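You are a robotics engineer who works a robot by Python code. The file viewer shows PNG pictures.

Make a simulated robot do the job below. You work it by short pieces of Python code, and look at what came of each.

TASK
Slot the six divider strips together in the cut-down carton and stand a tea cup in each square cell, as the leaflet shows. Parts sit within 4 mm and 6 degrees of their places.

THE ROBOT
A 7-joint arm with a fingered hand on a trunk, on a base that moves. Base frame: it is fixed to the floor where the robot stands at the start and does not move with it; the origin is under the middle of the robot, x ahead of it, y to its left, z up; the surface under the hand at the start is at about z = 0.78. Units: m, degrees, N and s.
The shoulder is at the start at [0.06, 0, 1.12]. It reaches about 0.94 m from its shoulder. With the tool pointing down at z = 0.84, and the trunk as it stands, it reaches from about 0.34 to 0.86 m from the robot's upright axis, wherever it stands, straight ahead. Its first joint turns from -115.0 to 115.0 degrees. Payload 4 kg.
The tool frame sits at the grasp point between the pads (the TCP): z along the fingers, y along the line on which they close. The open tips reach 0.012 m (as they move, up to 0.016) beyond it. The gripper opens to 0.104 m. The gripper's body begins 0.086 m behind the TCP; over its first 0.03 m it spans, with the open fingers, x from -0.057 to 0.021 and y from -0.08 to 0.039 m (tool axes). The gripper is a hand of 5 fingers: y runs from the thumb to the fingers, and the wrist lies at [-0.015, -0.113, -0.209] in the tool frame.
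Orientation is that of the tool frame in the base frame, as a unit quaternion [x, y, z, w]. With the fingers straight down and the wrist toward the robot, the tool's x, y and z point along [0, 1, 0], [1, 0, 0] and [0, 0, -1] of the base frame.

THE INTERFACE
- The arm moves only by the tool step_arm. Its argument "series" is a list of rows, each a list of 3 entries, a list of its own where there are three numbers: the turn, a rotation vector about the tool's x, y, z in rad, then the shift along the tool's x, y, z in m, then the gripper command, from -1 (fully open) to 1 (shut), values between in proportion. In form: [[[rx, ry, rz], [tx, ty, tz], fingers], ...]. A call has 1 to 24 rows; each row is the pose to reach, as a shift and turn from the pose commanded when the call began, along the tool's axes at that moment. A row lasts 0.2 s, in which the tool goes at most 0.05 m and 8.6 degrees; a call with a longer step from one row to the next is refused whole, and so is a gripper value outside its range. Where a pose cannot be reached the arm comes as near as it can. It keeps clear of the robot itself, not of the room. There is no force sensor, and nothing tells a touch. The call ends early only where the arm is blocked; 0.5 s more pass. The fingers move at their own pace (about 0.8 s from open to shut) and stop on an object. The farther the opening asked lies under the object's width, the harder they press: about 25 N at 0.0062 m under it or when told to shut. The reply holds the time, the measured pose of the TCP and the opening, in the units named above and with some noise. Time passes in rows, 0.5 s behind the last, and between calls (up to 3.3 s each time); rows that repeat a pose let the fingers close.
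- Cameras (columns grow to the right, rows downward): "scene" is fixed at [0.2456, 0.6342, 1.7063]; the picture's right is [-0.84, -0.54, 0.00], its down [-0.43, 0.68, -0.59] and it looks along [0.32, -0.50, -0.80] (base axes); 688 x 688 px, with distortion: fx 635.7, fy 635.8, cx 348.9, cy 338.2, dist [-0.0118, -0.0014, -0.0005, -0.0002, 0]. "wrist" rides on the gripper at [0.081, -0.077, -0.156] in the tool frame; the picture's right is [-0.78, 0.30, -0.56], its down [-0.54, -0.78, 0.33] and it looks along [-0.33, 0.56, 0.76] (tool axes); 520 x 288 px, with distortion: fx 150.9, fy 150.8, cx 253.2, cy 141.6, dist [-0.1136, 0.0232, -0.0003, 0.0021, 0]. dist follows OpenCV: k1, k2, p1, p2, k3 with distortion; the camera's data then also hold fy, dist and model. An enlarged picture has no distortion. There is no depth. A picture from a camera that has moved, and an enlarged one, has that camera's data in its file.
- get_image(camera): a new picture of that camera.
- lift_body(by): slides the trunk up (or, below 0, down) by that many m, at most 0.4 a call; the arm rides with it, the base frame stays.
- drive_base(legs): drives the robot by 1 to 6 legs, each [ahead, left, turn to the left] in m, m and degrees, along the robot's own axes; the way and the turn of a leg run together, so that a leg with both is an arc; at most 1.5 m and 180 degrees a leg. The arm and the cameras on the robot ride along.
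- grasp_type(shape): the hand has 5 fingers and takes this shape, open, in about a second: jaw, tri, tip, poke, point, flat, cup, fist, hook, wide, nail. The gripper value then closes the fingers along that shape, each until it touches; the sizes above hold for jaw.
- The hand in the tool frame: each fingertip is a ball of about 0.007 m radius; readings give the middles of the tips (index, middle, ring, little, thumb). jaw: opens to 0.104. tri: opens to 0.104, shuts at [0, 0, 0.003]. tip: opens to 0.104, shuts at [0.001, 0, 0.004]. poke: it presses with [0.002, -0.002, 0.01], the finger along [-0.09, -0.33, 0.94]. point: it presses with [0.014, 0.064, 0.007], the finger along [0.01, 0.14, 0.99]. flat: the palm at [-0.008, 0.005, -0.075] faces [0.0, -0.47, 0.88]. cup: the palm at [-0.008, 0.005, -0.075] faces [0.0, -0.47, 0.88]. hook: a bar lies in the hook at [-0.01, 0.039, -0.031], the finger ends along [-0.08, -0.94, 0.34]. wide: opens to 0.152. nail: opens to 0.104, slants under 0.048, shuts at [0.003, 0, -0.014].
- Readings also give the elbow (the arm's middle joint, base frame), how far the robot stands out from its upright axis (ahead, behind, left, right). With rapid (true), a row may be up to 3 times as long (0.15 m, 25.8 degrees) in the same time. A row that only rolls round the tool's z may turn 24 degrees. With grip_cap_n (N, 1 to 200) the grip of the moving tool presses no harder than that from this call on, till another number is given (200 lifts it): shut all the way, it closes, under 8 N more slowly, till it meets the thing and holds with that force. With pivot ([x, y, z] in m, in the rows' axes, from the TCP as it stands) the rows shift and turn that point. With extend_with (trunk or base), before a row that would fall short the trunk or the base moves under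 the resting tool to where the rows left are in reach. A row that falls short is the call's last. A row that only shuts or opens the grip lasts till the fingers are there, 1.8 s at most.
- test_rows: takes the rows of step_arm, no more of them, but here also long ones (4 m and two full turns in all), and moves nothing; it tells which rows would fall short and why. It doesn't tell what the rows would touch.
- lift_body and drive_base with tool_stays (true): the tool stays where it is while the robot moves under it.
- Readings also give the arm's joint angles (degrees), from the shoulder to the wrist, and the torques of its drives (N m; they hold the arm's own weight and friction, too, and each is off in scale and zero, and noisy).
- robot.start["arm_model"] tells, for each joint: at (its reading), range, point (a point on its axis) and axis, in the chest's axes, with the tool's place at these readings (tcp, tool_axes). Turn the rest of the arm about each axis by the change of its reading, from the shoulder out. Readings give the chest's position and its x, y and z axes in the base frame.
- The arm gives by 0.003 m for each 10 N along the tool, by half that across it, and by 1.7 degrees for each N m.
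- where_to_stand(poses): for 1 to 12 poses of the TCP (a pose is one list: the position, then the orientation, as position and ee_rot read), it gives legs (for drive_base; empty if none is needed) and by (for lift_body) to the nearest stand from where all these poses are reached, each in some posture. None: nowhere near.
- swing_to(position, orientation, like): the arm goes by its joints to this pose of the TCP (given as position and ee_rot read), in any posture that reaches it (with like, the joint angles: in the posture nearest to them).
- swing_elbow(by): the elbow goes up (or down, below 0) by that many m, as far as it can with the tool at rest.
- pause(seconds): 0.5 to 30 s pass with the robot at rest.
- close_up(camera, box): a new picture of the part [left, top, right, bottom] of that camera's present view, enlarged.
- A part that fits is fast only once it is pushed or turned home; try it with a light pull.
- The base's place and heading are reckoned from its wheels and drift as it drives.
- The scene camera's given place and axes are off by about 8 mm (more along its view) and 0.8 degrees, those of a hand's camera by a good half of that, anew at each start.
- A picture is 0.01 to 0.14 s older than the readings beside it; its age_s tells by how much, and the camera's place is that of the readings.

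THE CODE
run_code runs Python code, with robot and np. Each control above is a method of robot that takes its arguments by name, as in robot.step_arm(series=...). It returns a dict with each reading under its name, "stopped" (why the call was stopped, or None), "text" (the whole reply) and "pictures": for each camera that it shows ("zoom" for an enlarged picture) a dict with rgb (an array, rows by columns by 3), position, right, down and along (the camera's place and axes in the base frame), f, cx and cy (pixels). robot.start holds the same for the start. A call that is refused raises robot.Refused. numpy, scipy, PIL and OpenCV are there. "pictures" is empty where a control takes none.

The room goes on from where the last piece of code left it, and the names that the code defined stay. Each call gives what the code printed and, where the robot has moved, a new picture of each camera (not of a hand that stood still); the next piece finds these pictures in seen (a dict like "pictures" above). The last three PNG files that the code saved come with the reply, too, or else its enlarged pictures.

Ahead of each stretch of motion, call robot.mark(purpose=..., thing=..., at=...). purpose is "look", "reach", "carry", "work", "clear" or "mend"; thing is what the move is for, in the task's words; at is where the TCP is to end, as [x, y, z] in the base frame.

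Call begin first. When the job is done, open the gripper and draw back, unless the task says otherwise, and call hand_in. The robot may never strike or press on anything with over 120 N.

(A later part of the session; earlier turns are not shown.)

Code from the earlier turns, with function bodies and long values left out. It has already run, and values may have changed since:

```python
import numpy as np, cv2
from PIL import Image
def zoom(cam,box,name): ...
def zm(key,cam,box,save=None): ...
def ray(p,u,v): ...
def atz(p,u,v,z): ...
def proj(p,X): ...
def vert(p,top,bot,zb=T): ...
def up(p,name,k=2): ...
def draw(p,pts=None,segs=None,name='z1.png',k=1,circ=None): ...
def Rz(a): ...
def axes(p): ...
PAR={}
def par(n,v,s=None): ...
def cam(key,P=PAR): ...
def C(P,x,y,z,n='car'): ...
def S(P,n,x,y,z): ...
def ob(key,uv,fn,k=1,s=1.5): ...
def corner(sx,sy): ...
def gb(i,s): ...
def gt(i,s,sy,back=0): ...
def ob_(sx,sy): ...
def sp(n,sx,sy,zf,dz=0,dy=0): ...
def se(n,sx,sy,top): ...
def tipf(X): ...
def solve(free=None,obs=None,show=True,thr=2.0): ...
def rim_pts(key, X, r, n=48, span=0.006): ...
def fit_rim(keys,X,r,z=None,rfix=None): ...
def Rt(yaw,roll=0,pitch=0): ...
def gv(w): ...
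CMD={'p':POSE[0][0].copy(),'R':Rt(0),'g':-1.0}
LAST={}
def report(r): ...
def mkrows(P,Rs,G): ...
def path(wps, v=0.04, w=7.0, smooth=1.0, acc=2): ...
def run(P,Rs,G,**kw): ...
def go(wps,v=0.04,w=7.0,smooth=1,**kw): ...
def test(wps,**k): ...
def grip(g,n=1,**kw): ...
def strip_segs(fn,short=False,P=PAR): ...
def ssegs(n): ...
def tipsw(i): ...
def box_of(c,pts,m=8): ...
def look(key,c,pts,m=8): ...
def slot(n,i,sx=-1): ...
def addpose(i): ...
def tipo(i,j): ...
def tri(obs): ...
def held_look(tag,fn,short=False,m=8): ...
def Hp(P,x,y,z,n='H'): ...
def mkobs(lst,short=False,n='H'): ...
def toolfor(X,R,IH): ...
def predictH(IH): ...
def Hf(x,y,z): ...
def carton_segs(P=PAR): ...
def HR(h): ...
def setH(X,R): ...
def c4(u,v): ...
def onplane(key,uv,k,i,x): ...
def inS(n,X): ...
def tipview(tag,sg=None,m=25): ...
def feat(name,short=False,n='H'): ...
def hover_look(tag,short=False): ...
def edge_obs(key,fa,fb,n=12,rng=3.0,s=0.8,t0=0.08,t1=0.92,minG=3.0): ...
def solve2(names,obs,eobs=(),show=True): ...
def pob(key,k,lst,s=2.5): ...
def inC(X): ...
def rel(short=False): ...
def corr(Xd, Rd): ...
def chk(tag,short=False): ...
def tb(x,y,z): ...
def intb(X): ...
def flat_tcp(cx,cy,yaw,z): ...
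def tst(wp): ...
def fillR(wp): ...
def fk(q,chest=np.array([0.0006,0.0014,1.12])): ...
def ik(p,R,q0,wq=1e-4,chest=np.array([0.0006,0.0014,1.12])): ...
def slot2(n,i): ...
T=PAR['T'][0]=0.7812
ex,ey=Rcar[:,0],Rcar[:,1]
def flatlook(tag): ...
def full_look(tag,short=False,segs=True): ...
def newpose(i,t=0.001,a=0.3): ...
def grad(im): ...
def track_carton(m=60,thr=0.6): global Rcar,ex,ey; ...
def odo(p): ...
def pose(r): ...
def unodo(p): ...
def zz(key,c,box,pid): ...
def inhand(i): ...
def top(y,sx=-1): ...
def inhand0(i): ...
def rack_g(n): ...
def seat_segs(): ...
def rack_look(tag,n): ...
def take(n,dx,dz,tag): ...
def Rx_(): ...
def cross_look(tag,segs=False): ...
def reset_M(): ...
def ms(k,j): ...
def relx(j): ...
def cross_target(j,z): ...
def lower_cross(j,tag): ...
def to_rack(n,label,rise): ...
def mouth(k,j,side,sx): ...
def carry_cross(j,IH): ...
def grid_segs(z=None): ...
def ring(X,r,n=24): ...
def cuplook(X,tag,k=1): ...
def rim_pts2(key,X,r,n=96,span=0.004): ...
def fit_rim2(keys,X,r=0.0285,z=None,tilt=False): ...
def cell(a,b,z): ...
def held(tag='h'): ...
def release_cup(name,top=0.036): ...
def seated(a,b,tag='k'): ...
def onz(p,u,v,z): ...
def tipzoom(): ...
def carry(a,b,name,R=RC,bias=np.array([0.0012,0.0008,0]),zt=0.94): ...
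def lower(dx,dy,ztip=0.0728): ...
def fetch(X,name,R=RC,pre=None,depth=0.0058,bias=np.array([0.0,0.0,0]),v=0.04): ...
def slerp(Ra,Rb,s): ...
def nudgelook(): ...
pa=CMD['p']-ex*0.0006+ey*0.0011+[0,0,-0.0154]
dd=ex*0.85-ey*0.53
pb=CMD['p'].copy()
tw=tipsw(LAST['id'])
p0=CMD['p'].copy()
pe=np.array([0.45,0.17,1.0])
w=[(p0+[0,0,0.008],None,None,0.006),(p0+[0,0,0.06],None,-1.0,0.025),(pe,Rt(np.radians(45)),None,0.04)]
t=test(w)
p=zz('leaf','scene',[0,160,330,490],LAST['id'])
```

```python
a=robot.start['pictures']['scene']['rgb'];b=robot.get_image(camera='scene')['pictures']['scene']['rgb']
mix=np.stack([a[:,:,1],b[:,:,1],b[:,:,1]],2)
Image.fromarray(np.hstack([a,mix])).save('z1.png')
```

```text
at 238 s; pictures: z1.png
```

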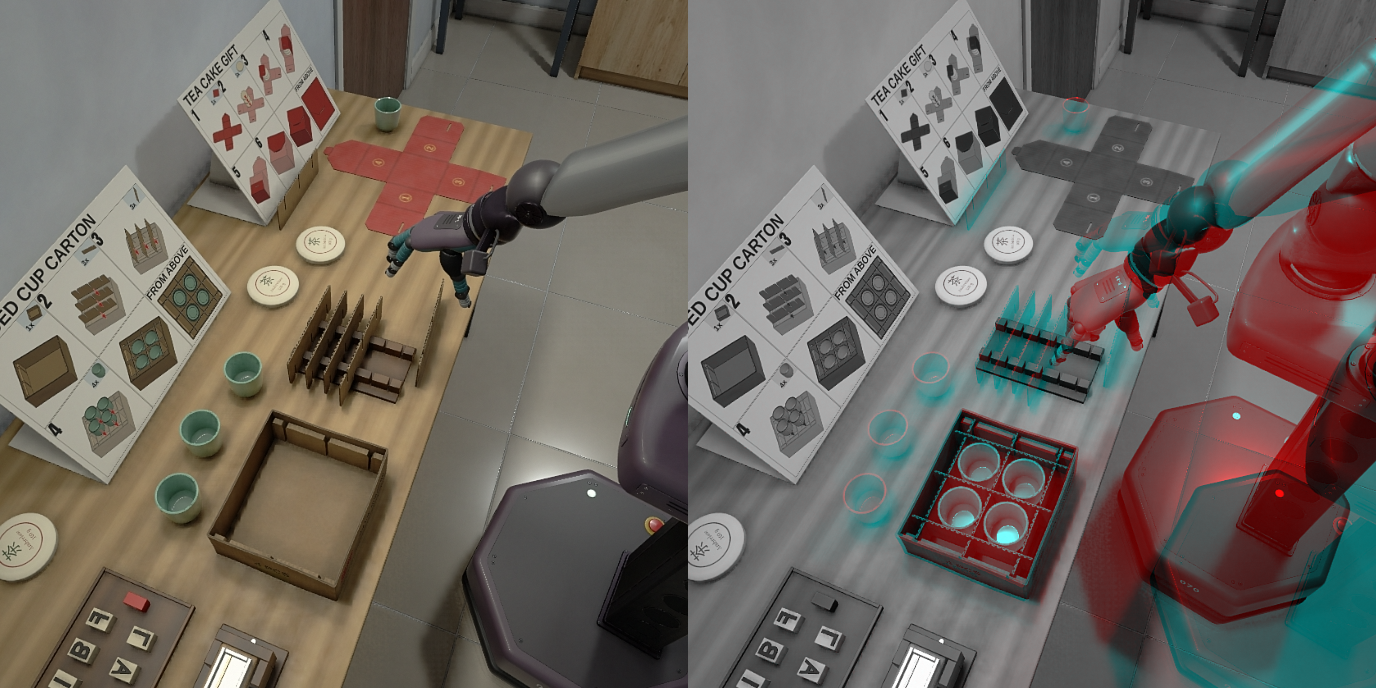

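Request:
hand_in()

```text
Handed in.
```

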